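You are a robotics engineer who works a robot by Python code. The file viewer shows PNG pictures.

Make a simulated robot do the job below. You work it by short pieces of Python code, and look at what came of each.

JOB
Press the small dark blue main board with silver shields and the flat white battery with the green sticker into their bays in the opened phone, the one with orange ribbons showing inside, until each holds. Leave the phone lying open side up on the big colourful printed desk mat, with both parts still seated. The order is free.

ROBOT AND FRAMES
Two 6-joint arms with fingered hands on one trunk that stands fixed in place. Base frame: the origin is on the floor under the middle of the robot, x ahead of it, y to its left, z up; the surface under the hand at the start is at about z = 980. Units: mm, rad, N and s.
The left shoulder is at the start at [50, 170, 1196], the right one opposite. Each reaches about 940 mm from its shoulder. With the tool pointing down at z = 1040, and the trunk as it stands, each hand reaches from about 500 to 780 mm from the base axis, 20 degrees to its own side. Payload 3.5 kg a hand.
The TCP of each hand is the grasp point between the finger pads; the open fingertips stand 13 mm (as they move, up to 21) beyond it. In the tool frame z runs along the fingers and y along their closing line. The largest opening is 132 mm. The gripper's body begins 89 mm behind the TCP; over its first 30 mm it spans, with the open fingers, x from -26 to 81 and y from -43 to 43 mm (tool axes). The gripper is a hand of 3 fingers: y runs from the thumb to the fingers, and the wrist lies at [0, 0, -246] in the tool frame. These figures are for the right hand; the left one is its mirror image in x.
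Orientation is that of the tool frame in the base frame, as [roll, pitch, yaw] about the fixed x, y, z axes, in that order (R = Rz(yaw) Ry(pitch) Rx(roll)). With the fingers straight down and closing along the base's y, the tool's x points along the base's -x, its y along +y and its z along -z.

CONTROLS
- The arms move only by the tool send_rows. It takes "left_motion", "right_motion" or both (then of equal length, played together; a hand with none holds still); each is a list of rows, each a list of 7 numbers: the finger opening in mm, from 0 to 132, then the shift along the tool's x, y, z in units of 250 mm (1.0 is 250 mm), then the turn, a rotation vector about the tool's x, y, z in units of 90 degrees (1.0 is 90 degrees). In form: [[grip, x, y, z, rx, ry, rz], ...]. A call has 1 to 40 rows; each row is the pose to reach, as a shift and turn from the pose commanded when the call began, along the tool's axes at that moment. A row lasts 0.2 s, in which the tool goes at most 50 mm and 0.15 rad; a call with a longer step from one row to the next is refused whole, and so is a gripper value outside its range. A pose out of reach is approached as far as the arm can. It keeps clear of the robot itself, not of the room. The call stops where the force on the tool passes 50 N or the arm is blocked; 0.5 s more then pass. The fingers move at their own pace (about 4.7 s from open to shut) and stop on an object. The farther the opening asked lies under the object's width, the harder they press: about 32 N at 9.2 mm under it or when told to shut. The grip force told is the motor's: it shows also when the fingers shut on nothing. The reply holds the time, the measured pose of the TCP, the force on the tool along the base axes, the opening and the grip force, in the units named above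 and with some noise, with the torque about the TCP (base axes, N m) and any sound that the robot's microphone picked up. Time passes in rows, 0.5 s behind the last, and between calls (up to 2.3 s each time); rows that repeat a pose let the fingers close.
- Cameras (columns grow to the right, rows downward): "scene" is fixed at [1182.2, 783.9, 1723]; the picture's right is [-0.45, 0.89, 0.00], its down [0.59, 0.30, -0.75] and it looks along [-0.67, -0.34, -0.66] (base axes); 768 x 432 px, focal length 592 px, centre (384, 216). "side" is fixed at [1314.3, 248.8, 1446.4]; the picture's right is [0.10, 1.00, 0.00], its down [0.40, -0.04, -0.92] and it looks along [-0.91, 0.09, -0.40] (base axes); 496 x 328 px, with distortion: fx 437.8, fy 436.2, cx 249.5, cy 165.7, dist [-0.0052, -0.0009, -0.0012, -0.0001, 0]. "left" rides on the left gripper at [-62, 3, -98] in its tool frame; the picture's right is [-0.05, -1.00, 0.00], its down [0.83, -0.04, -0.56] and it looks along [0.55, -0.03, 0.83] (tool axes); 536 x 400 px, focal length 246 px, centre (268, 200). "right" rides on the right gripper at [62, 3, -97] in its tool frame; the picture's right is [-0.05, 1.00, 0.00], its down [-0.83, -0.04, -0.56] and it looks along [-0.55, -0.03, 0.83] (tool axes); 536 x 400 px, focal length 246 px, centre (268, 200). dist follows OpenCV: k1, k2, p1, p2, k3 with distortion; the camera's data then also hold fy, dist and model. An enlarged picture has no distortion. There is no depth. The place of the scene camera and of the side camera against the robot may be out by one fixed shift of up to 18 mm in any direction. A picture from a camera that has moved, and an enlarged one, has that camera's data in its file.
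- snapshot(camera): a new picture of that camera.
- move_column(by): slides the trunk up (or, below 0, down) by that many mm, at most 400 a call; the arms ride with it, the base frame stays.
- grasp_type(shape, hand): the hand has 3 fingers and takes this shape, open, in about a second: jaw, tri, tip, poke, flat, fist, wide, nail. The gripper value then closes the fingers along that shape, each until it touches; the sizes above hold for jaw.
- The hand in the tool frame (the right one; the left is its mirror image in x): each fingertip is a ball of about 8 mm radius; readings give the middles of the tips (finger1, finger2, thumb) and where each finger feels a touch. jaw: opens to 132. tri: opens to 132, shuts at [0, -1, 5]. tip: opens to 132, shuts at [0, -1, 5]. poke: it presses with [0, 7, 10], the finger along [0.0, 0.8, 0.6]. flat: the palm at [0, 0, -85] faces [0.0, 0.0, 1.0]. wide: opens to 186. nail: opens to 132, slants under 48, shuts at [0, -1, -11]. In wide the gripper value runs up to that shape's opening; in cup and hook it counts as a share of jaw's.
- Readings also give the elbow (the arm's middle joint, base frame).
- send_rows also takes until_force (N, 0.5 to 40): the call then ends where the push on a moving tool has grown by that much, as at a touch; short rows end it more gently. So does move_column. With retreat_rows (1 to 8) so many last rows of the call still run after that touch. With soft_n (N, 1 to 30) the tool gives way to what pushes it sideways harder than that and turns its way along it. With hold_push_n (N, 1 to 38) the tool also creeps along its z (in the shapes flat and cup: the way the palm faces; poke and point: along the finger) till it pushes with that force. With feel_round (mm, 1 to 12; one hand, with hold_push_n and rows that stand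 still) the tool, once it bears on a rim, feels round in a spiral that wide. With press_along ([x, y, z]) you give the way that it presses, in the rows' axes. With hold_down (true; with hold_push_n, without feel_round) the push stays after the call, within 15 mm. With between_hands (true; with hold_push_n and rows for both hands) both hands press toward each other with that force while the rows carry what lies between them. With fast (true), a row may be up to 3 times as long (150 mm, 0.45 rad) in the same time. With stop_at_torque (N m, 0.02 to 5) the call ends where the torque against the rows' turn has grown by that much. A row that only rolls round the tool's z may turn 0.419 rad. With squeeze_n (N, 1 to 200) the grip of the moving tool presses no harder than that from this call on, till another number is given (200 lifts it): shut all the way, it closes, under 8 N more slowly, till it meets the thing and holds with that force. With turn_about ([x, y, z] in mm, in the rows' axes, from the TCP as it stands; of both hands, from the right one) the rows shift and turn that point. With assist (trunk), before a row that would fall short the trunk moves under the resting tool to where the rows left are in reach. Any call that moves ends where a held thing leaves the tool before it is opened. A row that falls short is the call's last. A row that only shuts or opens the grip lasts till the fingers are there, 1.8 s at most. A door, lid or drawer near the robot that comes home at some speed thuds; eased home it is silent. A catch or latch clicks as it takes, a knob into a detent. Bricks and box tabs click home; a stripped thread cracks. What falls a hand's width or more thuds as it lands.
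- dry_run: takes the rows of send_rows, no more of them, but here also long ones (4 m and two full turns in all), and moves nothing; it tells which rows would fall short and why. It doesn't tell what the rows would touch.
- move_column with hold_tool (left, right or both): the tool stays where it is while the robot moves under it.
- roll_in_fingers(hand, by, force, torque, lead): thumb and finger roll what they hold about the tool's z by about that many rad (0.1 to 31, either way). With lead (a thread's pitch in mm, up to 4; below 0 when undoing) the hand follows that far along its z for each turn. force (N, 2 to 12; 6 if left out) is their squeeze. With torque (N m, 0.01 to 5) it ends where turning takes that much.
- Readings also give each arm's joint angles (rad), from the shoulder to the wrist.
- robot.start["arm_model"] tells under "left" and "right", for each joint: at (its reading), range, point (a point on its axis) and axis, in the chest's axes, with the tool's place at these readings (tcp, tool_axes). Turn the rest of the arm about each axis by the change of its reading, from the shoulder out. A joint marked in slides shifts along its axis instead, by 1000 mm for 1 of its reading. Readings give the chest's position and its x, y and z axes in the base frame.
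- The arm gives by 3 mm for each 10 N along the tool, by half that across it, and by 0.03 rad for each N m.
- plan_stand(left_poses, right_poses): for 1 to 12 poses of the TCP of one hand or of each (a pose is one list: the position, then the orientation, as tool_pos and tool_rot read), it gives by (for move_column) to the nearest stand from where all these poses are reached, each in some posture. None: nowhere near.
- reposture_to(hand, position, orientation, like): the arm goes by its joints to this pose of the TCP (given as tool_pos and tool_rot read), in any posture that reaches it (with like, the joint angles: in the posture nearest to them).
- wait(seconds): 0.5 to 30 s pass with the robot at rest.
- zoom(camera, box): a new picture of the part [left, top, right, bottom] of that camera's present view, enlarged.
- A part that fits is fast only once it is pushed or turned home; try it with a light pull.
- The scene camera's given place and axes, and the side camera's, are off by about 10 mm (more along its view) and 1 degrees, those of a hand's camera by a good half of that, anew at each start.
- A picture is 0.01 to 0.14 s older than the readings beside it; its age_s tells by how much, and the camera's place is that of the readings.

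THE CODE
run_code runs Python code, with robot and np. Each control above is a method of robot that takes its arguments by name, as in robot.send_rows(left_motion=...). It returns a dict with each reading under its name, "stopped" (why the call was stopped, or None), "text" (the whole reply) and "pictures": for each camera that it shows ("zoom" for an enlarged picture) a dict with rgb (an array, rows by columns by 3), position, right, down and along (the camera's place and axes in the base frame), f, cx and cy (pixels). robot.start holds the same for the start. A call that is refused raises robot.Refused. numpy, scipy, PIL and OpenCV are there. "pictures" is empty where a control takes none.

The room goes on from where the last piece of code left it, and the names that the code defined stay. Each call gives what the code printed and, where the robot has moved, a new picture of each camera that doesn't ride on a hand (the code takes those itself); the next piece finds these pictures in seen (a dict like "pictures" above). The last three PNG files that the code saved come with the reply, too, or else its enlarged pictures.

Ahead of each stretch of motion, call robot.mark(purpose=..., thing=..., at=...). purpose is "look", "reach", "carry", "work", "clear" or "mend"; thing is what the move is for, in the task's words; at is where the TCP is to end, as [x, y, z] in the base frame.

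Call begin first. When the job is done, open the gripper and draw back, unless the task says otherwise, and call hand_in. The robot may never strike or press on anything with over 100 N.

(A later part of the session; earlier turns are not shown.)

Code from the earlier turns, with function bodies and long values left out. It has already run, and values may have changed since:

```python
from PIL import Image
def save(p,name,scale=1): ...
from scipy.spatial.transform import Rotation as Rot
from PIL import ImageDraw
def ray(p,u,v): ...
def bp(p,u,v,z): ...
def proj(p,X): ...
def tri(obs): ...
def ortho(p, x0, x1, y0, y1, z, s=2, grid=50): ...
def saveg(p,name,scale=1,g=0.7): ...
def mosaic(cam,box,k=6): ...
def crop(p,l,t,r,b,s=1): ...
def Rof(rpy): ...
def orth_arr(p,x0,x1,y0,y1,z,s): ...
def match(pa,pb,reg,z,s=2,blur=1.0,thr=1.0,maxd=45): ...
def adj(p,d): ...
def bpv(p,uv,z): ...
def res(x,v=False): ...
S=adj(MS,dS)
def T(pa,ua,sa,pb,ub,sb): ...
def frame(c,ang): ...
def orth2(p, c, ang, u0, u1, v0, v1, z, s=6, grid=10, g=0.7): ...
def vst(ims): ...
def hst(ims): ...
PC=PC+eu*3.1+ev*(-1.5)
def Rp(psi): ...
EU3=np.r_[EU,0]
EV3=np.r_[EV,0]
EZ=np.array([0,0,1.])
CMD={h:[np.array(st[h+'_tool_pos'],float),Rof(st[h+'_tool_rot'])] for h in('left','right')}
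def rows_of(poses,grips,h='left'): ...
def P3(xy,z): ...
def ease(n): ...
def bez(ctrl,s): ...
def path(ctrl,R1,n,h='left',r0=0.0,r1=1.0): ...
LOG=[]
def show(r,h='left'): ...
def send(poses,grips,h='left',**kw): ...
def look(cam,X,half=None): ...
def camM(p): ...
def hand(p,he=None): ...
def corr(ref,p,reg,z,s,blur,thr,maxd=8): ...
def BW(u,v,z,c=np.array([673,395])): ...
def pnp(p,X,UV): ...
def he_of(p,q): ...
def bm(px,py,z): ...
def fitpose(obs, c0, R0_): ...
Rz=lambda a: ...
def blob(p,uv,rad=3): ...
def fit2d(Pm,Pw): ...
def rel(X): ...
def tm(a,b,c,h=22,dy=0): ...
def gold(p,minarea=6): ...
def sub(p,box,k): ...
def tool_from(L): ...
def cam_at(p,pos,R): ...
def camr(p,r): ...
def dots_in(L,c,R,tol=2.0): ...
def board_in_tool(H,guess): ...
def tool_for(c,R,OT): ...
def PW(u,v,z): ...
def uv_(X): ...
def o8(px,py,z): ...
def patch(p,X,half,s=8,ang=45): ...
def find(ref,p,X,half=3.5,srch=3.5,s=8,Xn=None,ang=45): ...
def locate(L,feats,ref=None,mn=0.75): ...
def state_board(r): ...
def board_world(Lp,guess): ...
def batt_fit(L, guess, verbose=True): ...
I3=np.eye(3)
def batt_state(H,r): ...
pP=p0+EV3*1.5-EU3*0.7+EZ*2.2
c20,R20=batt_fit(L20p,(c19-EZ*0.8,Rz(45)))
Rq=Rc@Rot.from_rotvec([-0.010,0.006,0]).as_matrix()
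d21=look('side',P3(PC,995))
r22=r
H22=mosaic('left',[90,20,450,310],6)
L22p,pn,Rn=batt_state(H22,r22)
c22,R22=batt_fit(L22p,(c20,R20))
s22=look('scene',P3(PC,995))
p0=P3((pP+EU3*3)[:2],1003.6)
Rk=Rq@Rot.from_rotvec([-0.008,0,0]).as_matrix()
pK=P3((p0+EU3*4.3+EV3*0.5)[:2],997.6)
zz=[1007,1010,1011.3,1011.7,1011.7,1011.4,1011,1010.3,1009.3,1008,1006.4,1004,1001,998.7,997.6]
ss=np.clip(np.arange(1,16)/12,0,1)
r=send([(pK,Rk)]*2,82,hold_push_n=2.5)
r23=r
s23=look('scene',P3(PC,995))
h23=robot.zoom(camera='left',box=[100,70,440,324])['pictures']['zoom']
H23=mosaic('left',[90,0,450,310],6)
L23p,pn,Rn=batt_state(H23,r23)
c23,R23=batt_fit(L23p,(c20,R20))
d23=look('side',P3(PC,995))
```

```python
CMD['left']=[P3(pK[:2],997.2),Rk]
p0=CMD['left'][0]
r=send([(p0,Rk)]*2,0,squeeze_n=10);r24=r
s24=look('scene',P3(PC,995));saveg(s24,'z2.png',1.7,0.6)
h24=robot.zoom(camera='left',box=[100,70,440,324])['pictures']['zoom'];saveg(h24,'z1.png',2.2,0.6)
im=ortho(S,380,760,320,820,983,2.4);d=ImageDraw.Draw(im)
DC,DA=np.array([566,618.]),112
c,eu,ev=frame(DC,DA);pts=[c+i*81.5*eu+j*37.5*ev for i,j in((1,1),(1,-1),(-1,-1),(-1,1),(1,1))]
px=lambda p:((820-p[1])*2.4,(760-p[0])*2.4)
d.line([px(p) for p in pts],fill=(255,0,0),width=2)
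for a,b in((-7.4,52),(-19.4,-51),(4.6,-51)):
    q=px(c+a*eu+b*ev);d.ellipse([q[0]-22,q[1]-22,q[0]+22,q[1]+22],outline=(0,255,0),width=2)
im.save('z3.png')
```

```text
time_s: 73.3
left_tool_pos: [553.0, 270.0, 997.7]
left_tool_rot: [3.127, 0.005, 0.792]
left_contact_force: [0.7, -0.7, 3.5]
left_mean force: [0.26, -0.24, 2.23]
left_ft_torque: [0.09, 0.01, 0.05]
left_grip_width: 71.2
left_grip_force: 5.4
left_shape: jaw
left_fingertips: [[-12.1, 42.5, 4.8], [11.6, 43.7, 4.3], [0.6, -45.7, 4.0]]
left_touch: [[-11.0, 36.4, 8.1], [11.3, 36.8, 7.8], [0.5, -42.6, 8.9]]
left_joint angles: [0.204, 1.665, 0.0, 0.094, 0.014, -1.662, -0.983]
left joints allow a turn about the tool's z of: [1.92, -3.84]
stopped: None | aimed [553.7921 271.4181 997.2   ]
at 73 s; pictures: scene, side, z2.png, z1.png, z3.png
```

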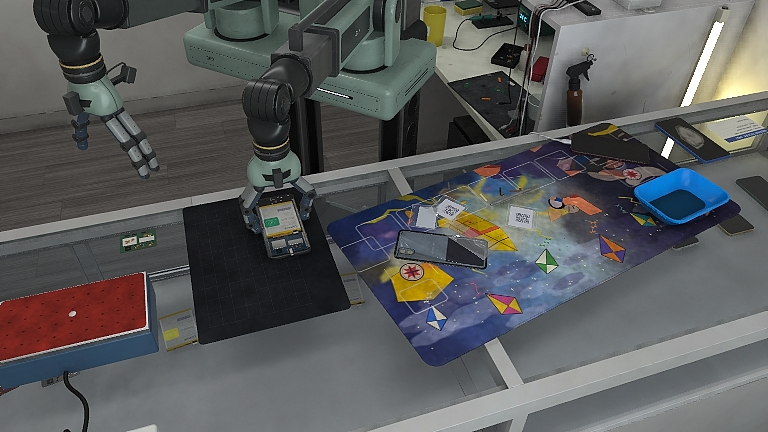

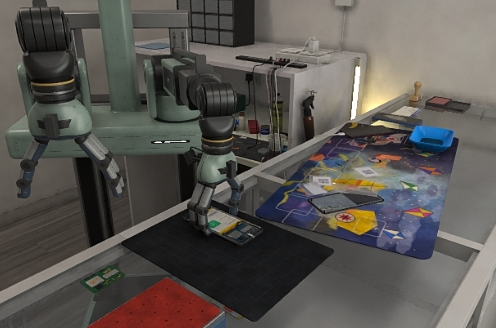

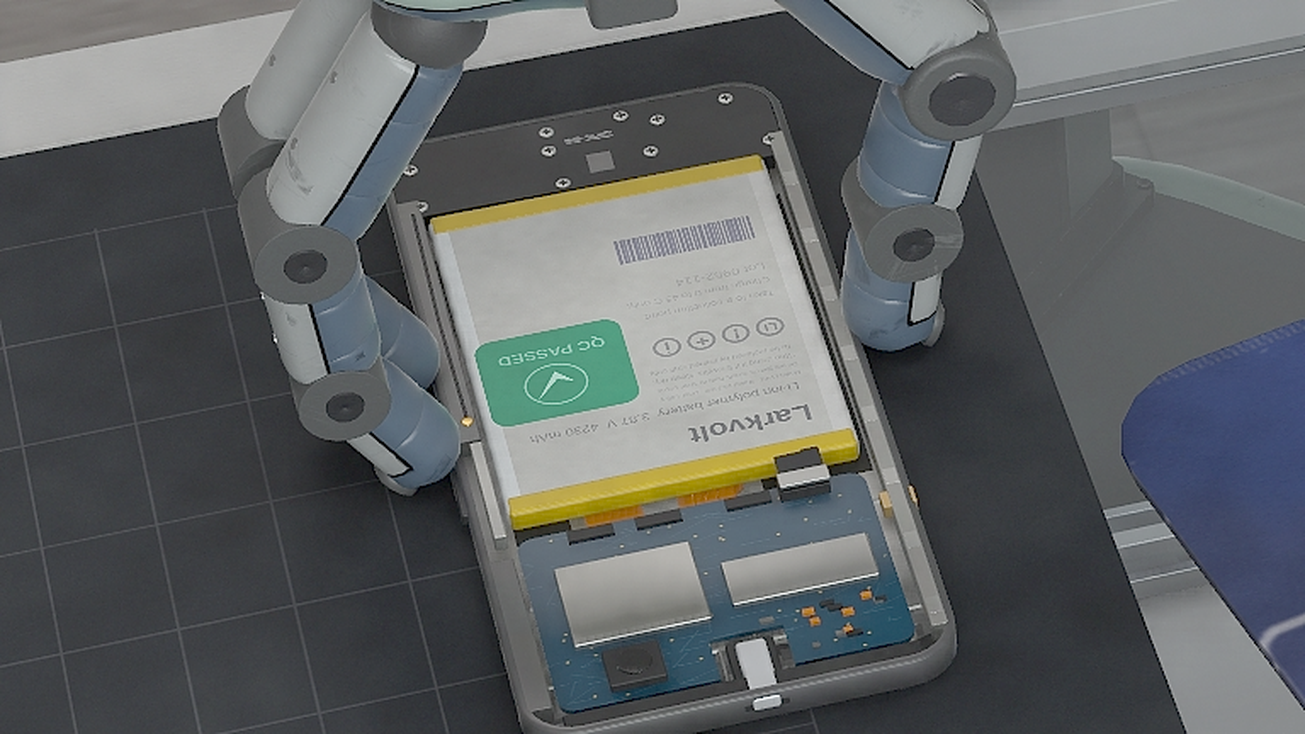

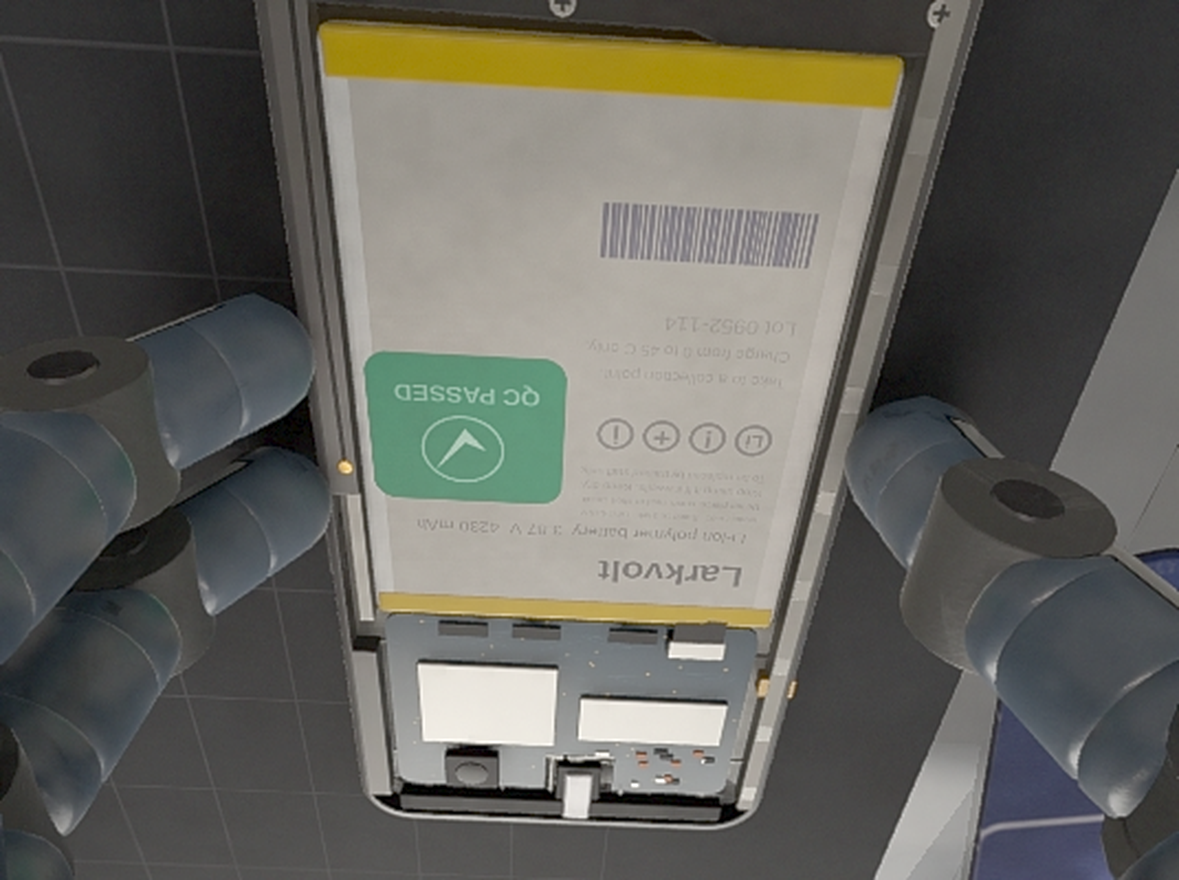

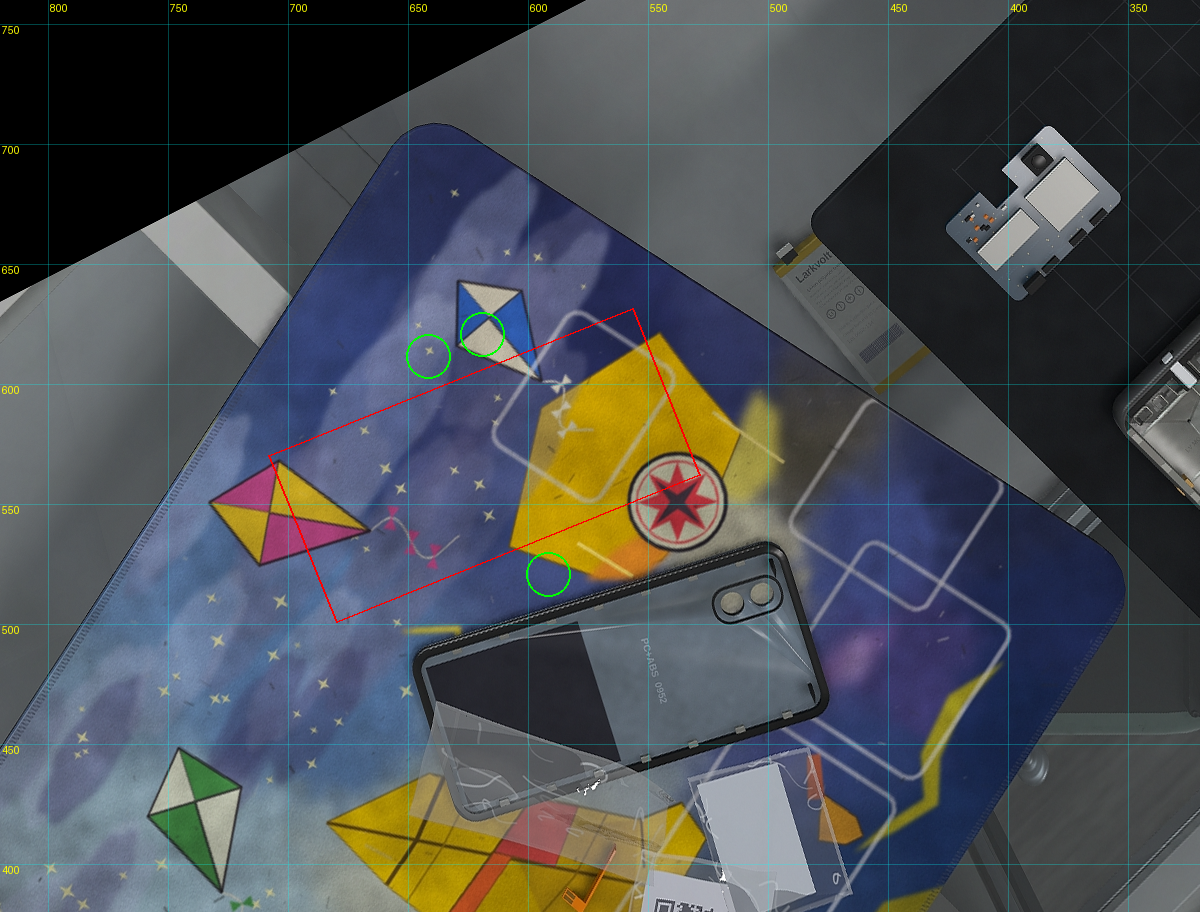

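```python
DC,DA=np.array([570,627.]),114
c,eu,ev=frame(DC,DA);pD=P3(DC-7.4*eu,997.2);RD=Rz(DA-45)@Rk
robot.mark(purpose='carry',thing='opened phone',at=[float(v) for v in pD])
r=send([(p0+EZ*z,Rk) for z in (1.5,4.5,8.5,12,14)],0);r25=r
H25=mosaic('left',[90,0,450,310],6)
PT=batt_fit(cam_at(H25,np.zeros(3),I3),(Rn.T@(c23-pn),Rn.T@R23));print('before',Rn.T@(c23-pn))
d25=look('side',P3(PC,1005));saveg(d25,'z1.png',2.5,0.6)
p1=CMD['left'][0]
ps=path([p1+EZ*24+0.05*(pD-p1),P3(0.5*(p1+pD)[:2]+np.array([30,0]),1032),pD+EZ*34+np.array([0,-18,0]),pD+EZ*6],RD,20,r0=0.05,r1=0.92)
print(np.array([p[0] for p in ps]).round(0).T)
print(robot.dry_run(left_motion=rows_of(ps+[(pD,RD),(pD+np.array([-12,-10,80]),RD)],0))['text'])
```

```text
time_s: 74.7
left_tool_pos: [553.7, 272.1, 1008.9]
left_tool_rot: [3.125, 0.005, 0.792]
left_contact_force: [-0.1, -0.2, -0.9]
left_ft_torque: [-0.01, 0.0, 0.0]
left_grip_width: 46.4
left_grip_force: 0.0
left_shape: jaw
left_fingertips: [[-11.8, 29.3, 5.1], [13.2, 30.5, 5.5], [0.1, -32.9, 4.1]]
left_joint angles: [0.208, 1.689, 0.0, 0.096, 0.016, -1.684, -0.984]
left joints allow a turn about the tool's z of: [1.92, -3.84]
stopped in row 5 (left hand): the held thing left the tool; the commanded pose is now the measured one
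stopped: stopped in row 5 (left hand): the held thing left the tool; the commanded pose is now the measured one | aimed [ 553.7921  271.4181 1011.2   ]
centre [-9.442   0.629  18.3657] rpy deg [-179.764     0.8403    0.5324] rms mm 0.023581327605078445
centre [-9.3222  0.5371 18.8731] rpy deg [-179.0221    0.5324    0.3942] rms mm 0.04132227238574834
n 42
before [-8.5922  1.4063  5.9088]
[[ 554.  554.  555.  556.  558.  562.  565.  569.  572.  575.  576.  577.  577.  576.  575.  574.  573.  573.  573.  573.]
 [ 273.  275.  279.  288.  301.  320.  346.  376.  410.  446.  482.  516.  547.  572.  591.  604.  613.  618.  620.  620.]
 [1010. 1011. 1014. 1017. 1020. 1023. 1026. 1028. 1028. 1029. 1028. 1026. 1024. 1021. 1017. 1013. 1009. 1006. 1004. 1003.]]
every row is in reach
left fingertips at the last pose, as now bent (base frame): [[574.0, 603.0, 1072.0], [566.0, 626.0, 1072.0], [551.0, 606.0, 1073.0]]
at 76 s; pictures: scene, side, z1.png
```

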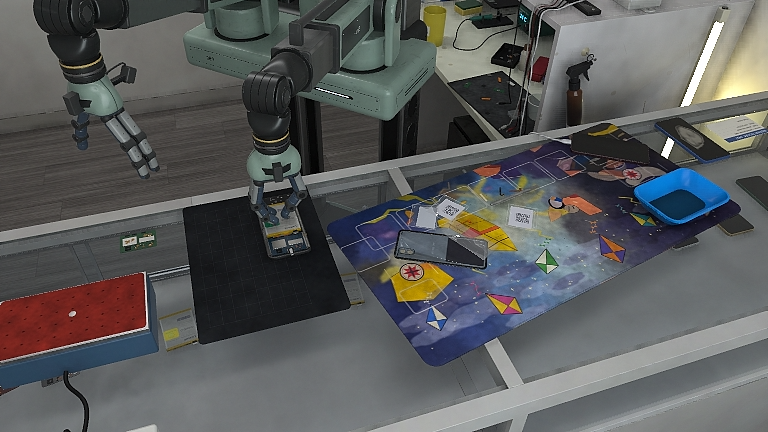

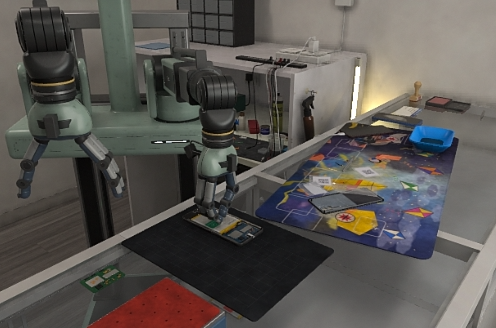

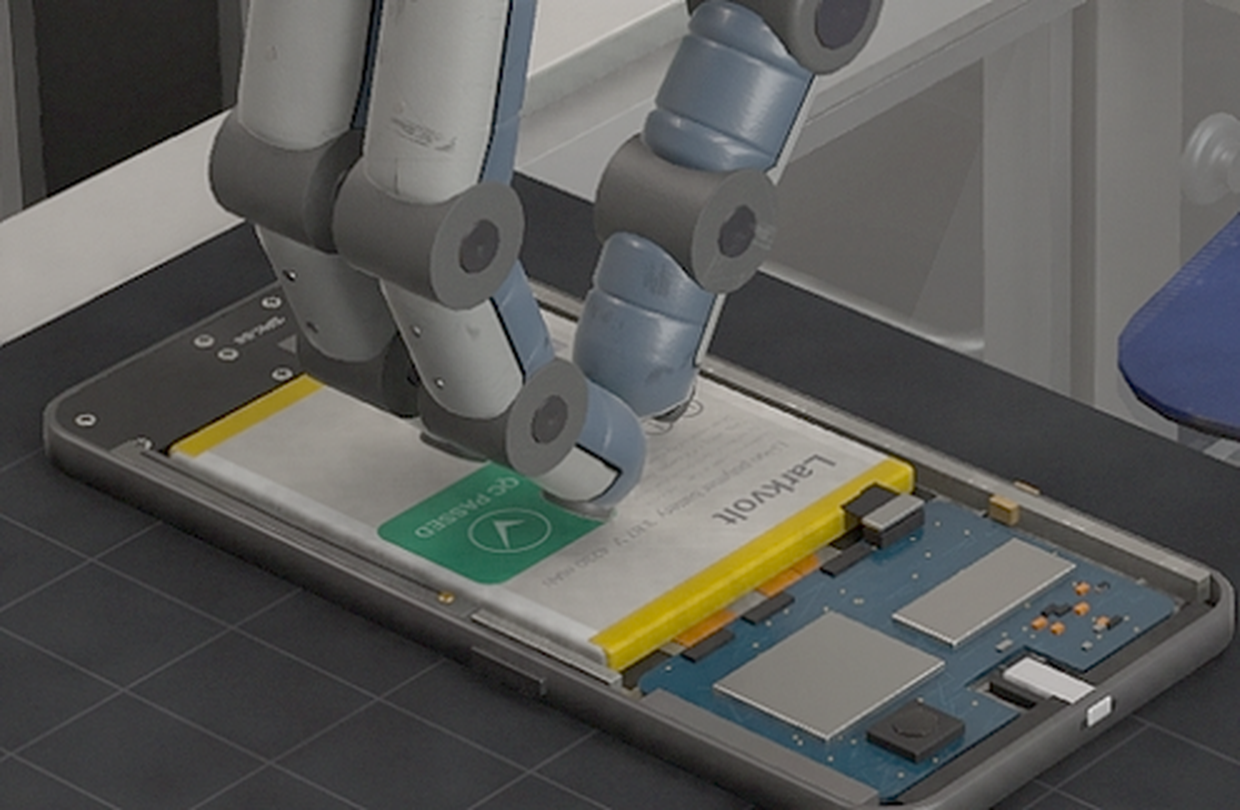

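```python
CMD['left']=[np.array([553.8,271.8,1009.2]),Rk]
robot.mark(purpose='mend',thing='opened phone',at=[552.5,271.2,990.0])
pU=np.array([552.5,271.2,1017.0]);Rn0=Rp(-135)@Rot.from_rotvec([-0.007,0,0]).as_matrix()
r=send(path([pU],Rn0,3),20,squeeze_n=200)
r=robot.grasp_type(shape='nail',hand='left')
r=send(path([P3(pU[:2],1007)],Rn0,10),82);r26=r
s26=look('scene',P3(PC,1005));saveg(s26,'z2.png',1.7,0.6)
d26=look('side',P3(PC,1005));saveg(d26,'z3.png',2.5,0.6)
H26=mosaic('left',[70,0,470,310],6);saveg(H26,'z1.png',0.6,0.6)
```

```text
time_s: 77.0
left_tool_pos: [554.4, 270.7, 1016.9]
left_tool_rot: [3.134, 0.003, 0.792]
left_contact_force: [-0.3, 0.1, -0.2]
left_ft_torque: [0.01, 0.05, 0.01]
left_grip_width: 18.5
left_grip_force: 0.0
left_shape: jaw
left_fingertips: [[-12.1, 17.2, 5.4], [12.4, 18.6, 5.3], [0.0, -18.9, 4.0]]
left_joint angles: [0.204, 1.703, 0.0, 0.096, 0.007, -1.7, -0.983]
left joints allow a turn about the tool's z of: [1.92, -3.84]
stopped: None | aimed [ 552.5  271.2 1017. ]
time_s: 81.5
left_tool_pos: [551.4, 270.8, 1006.7]
left_tool_rot: [3.134, 0.003, 0.792]
left_contact_force: [0.6, -0.7, -0.5]
left_ft_torque: [0.02, 0.03, 0.02]
left_grip_width: 81.1
left_grip_force: 0.1
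left_shape: nail
left_fingertips: [[-12.5, 49.4, 5.2], [12.3, 47.7, 4.7], [-0.5, -49.5, 4.0]]
left_joint angles: [0.202, 1.686, 0.0, 0.096, 0.009, -1.684, -0.981]
left joints allow a turn about the tool's z of: [1.92, -3.84]
stopped: None | aimed [ 552.5  271.2 1007. ]
at 82 s; pictures: scene, side, z2.png, z3.png, z1.png
```

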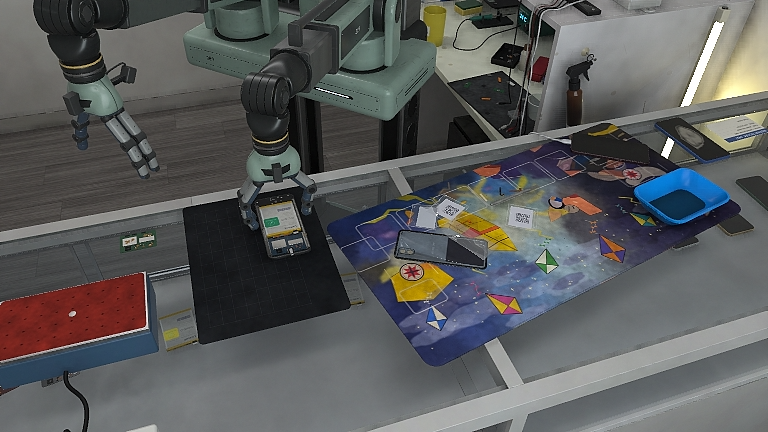

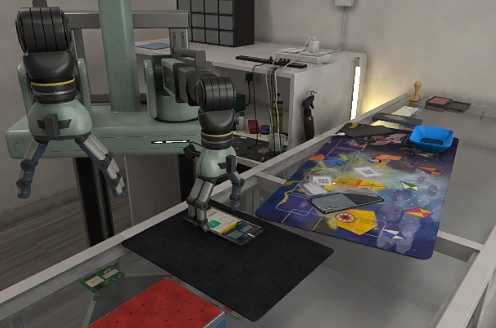

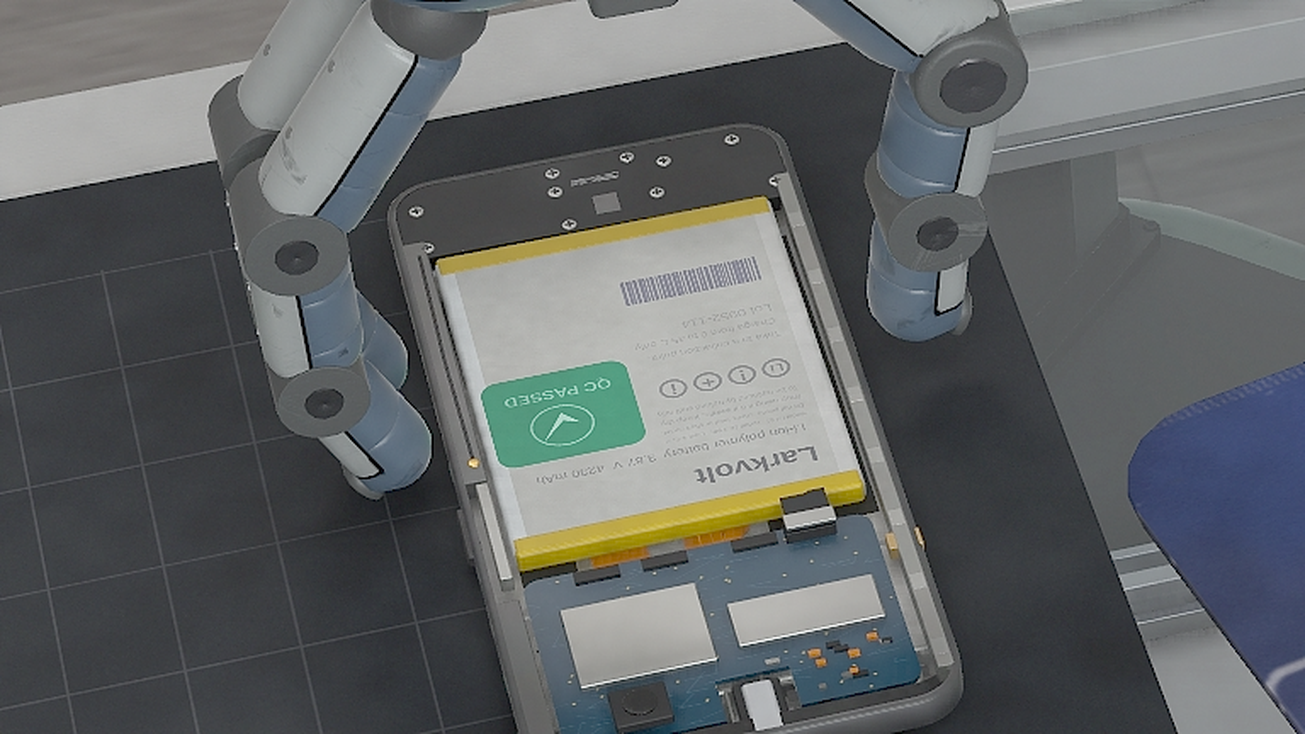

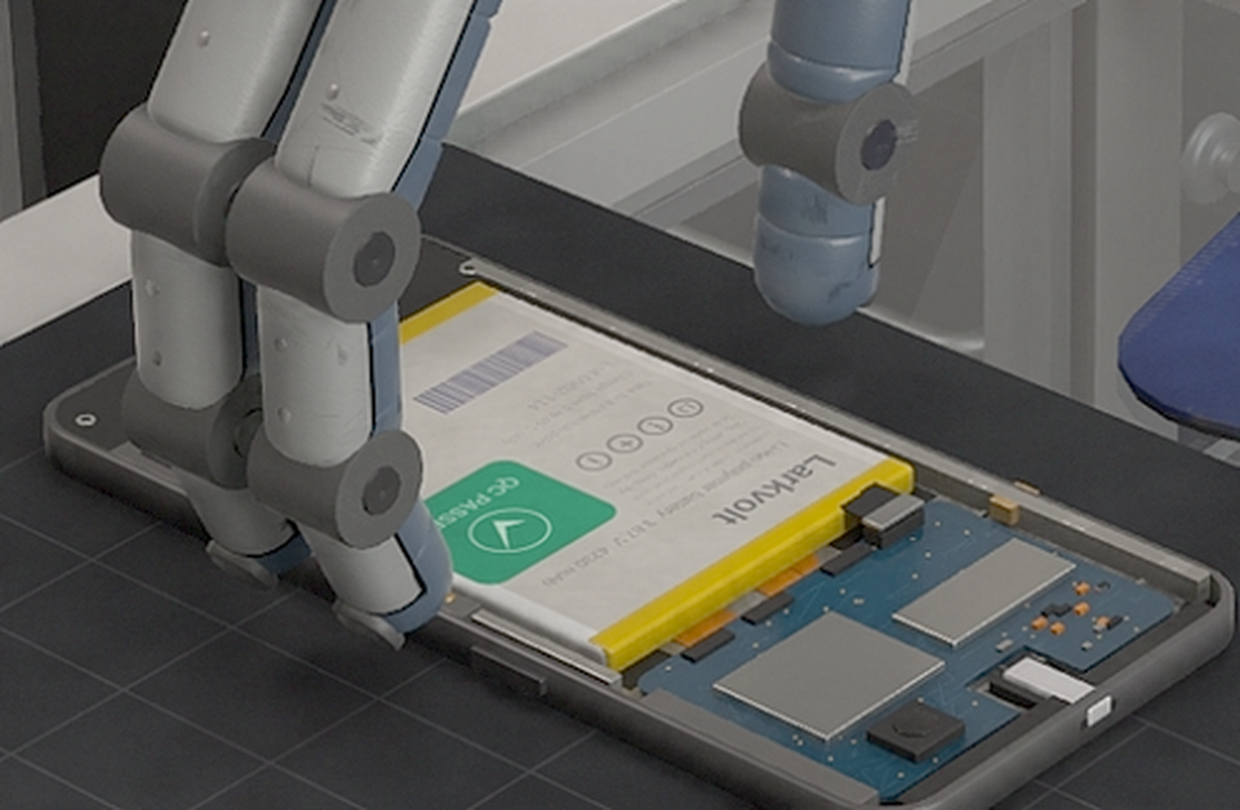

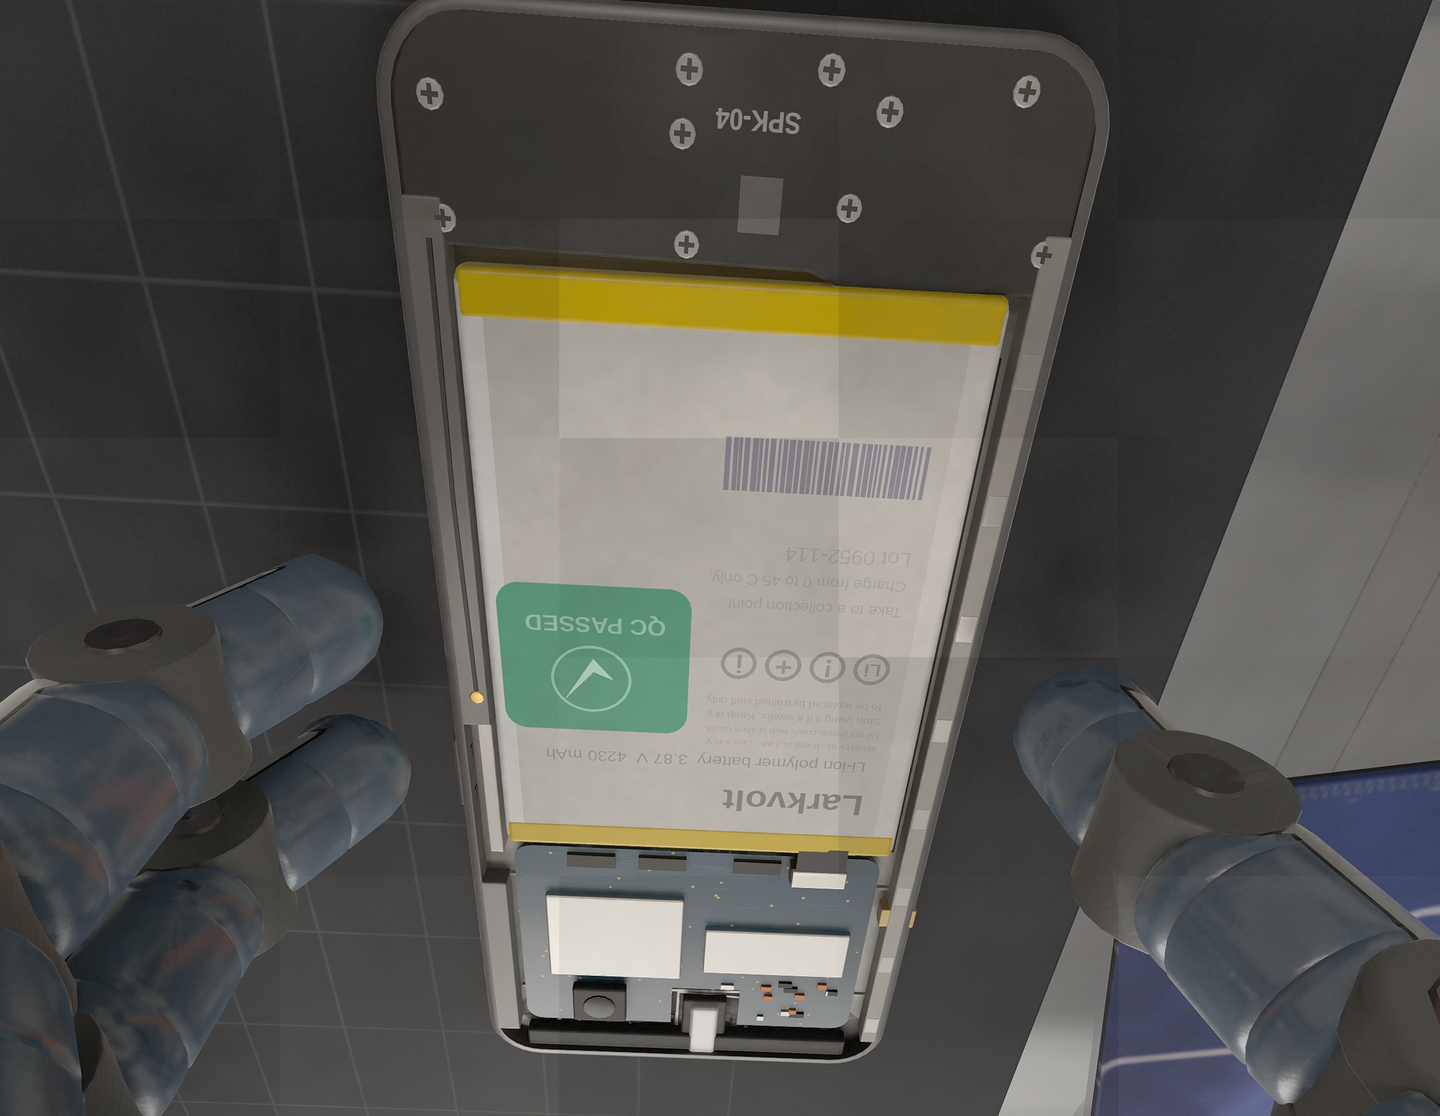

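```python
p0,Rc=CMD['left']
r=send([(p0+EV3*0.6,Rc)]*3,66);r27=r
s27=look('scene',P3(PC,1005));saveg(s27,'z2.png',1.7,0.6)
H27=mosaic('left',[70,0,470,310],6);saveg(H27,'z1.png',0.6,0.6)
PT=batt_fit(cam_at(H27,np.zeros(3),I3),(PT[0]+np.array([1,0,-2.5]),PT[1]))
```

```text
time_s: 83.0
left_tool_pos: [552.0, 272.2, 1008.9]
left_tool_rot: [3.134, 0.003, 0.792]
left_contact_force: [-0.3, 0.6, -0.4]
left_mean force: [-0.3, 0.12, 0.13]
left_ft_torque: [-0.01, 0.0, 0.02]
left_grip_width: 66.1
left_grip_force: 0.0
left_shape: nail
left_fingertips: [[-11.4, 35.8, 1.3], [12.3, 35.9, 0.5], [0.1, -37.1, -0.5]]
left_joint angles: [0.202, 1.686, 0.0, 0.094, 0.009, -1.684, -0.981]
left joints allow a turn about the tool's z of: [1.92, -3.84]
stopped: None | aimed [ 552.0757  271.6243 1007.    ]
centre [-8.1323  1.0693 16.617 ] rpy deg [-179.7974    0.2897    0.3492] rms mm 0.035521891096838246
centre [-8.1288  1.0719 16.6255] rpy deg [-179.7893    0.2992    0.3408] rms mm 0.03359457528530694
n 244
at 83 s; pictures: scene, side, z2.png, z1.png
```

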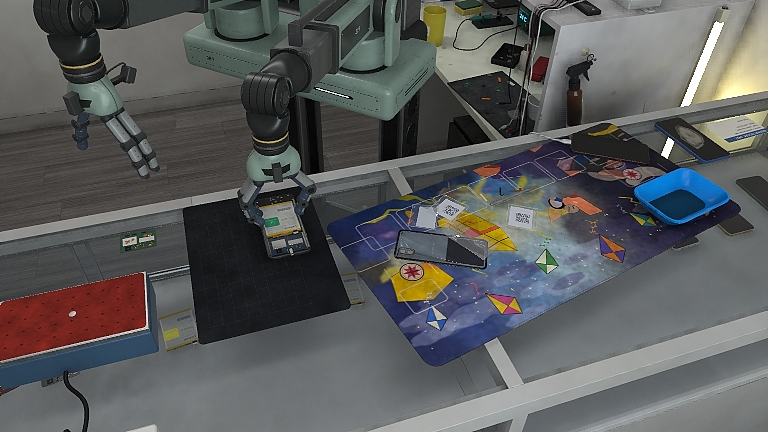

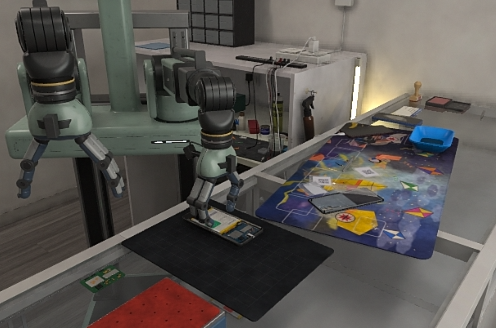

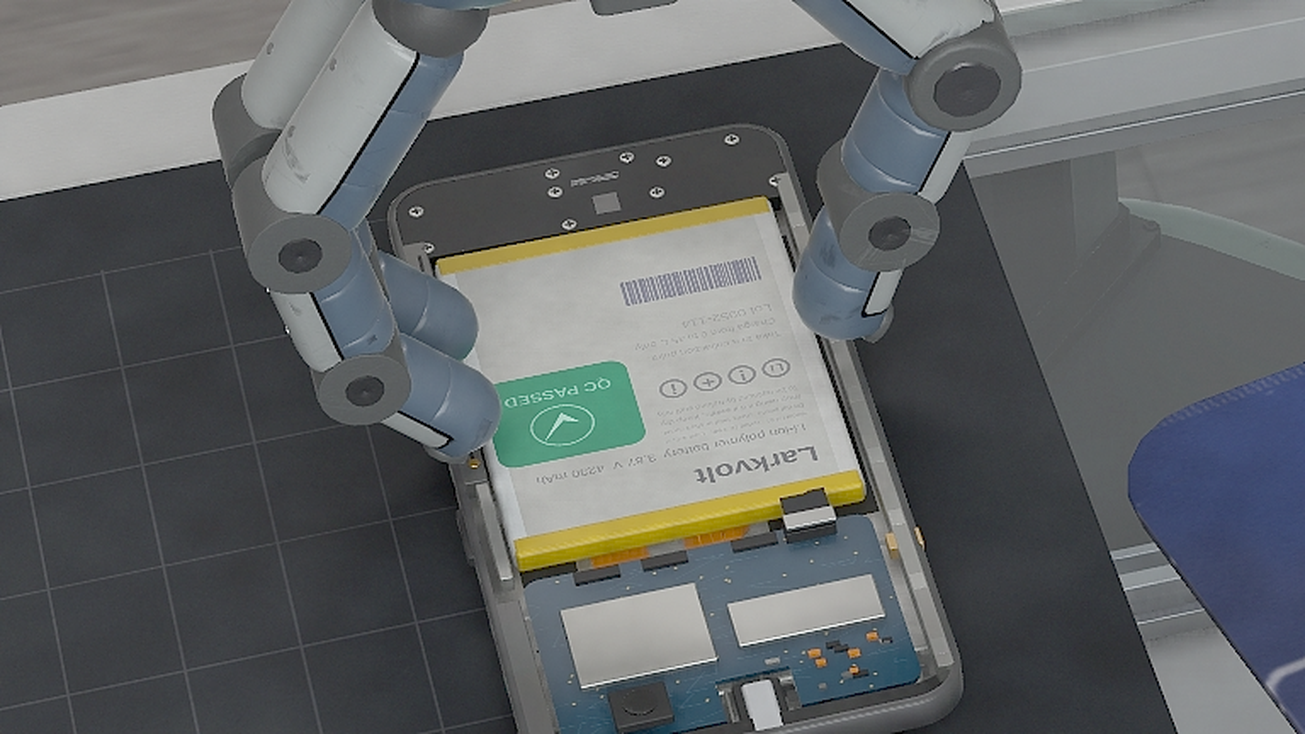

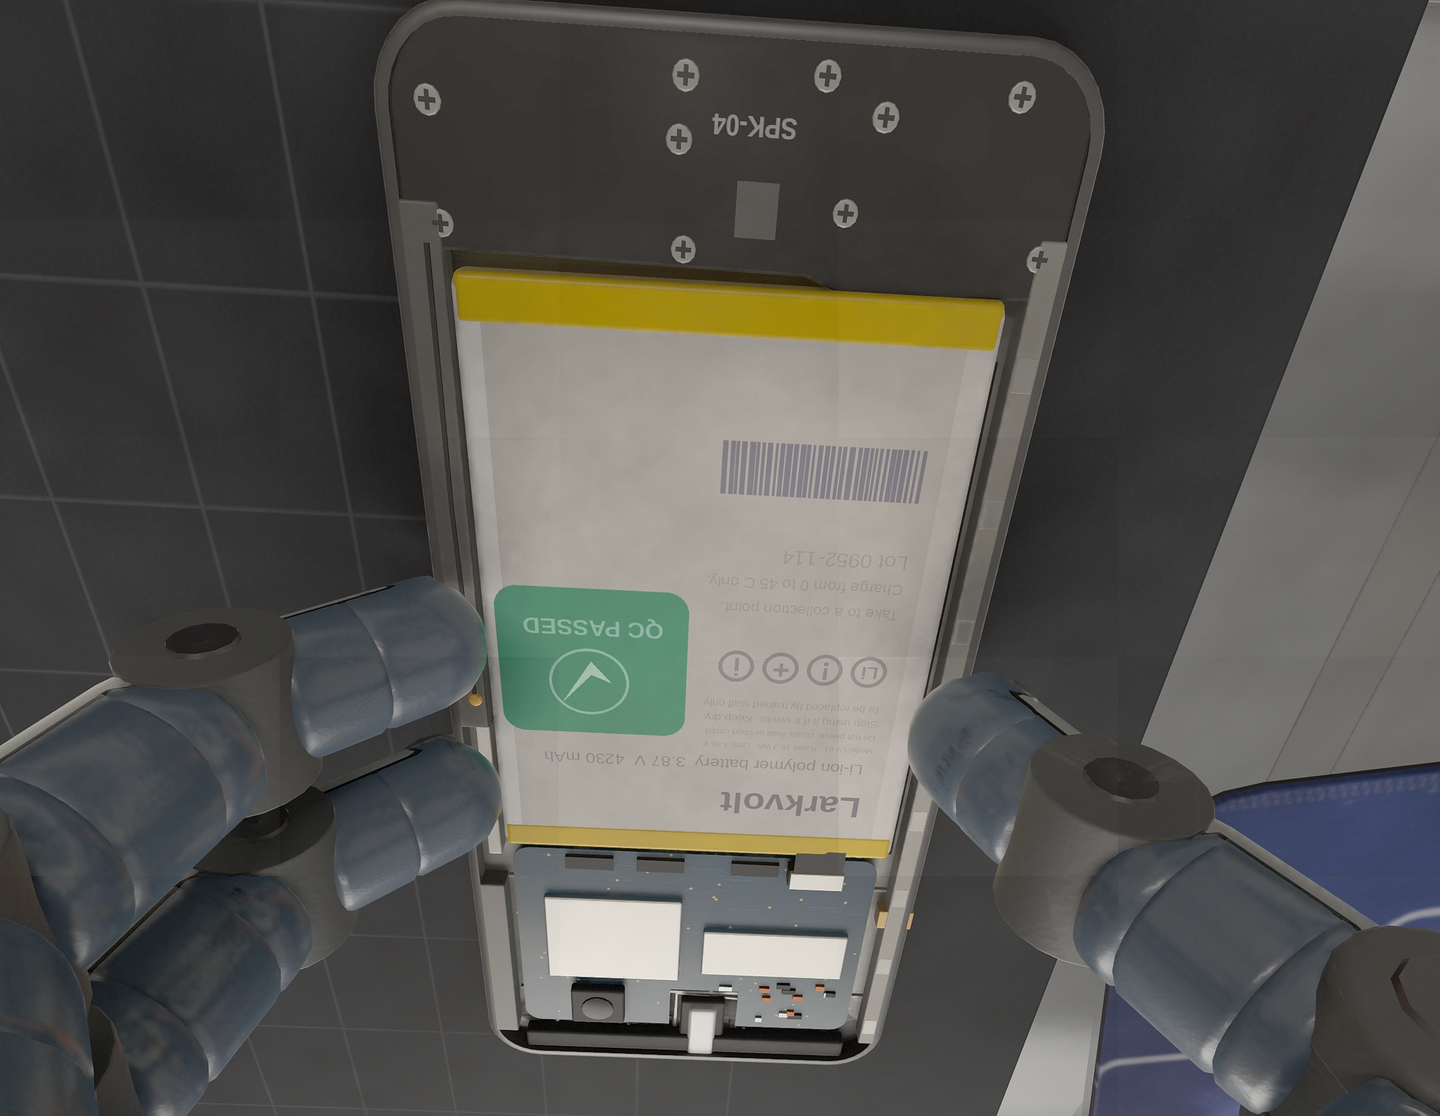

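```python
p0,Rc=CMD['left'];p1=p0-EV3*2.6-EZ*4.0-EU3*0.5
r=send(path([p1],Rc,3),69.2);r28=r
s28=look('scene',P3(PC,1005));saveg(crop(s28,150,90,600,330,3.2),'z2.png',1,0.6)
d28=look('side',P3(PC,1005));saveg(d28,'z3.png',2.8,0.6)
H28=mosaic('left',[70,0,470,310],6);saveg(H28,'z1.png',0.6,0.6)
PT=batt_fit(cam_at(H28,np.zeros(3),I3),(PT[0]+np.array([0.5,-2.6,-4]),PT[1]))
```

```text
time_s: 84.2
left_tool_pos: [553.8, 268.6, 1003.2]
left_tool_rot: [3.134, 0.003, 0.792]
left_contact_force: [-0.2, 0.2, 0.2]
left_ft_torque: [0.0, 0.0, 0.01]
left_grip_width: 69.8
left_grip_force: 0.0
left_shape: nail
left_fingertips: [[-12.2, 42.5, 3.9], [12.2, 42.5, 3.6], [0.1, -43.6, 1.8]]
left_joint angles: [0.197, 1.677, 0.0, 0.096, 0.009, -1.676, -0.976]
left joints allow a turn about the tool's z of: [1.92, -3.84]
stopped: None | aimed [ 553.5607  269.4322 1003.    ]
centre [-7.3829 -1.1945 12.2287] rpy deg [-179.7825    0.275     0.3443] rms mm 0.030334290672563075
centre [-7.3813 -1.2036 12.2456] rpy deg [-179.824     0.3232    0.363 ] rms mm 0.028053279268929542
n 242
at 84 s; pictures: scene, side, z2.png, z3.png, z1.png
```

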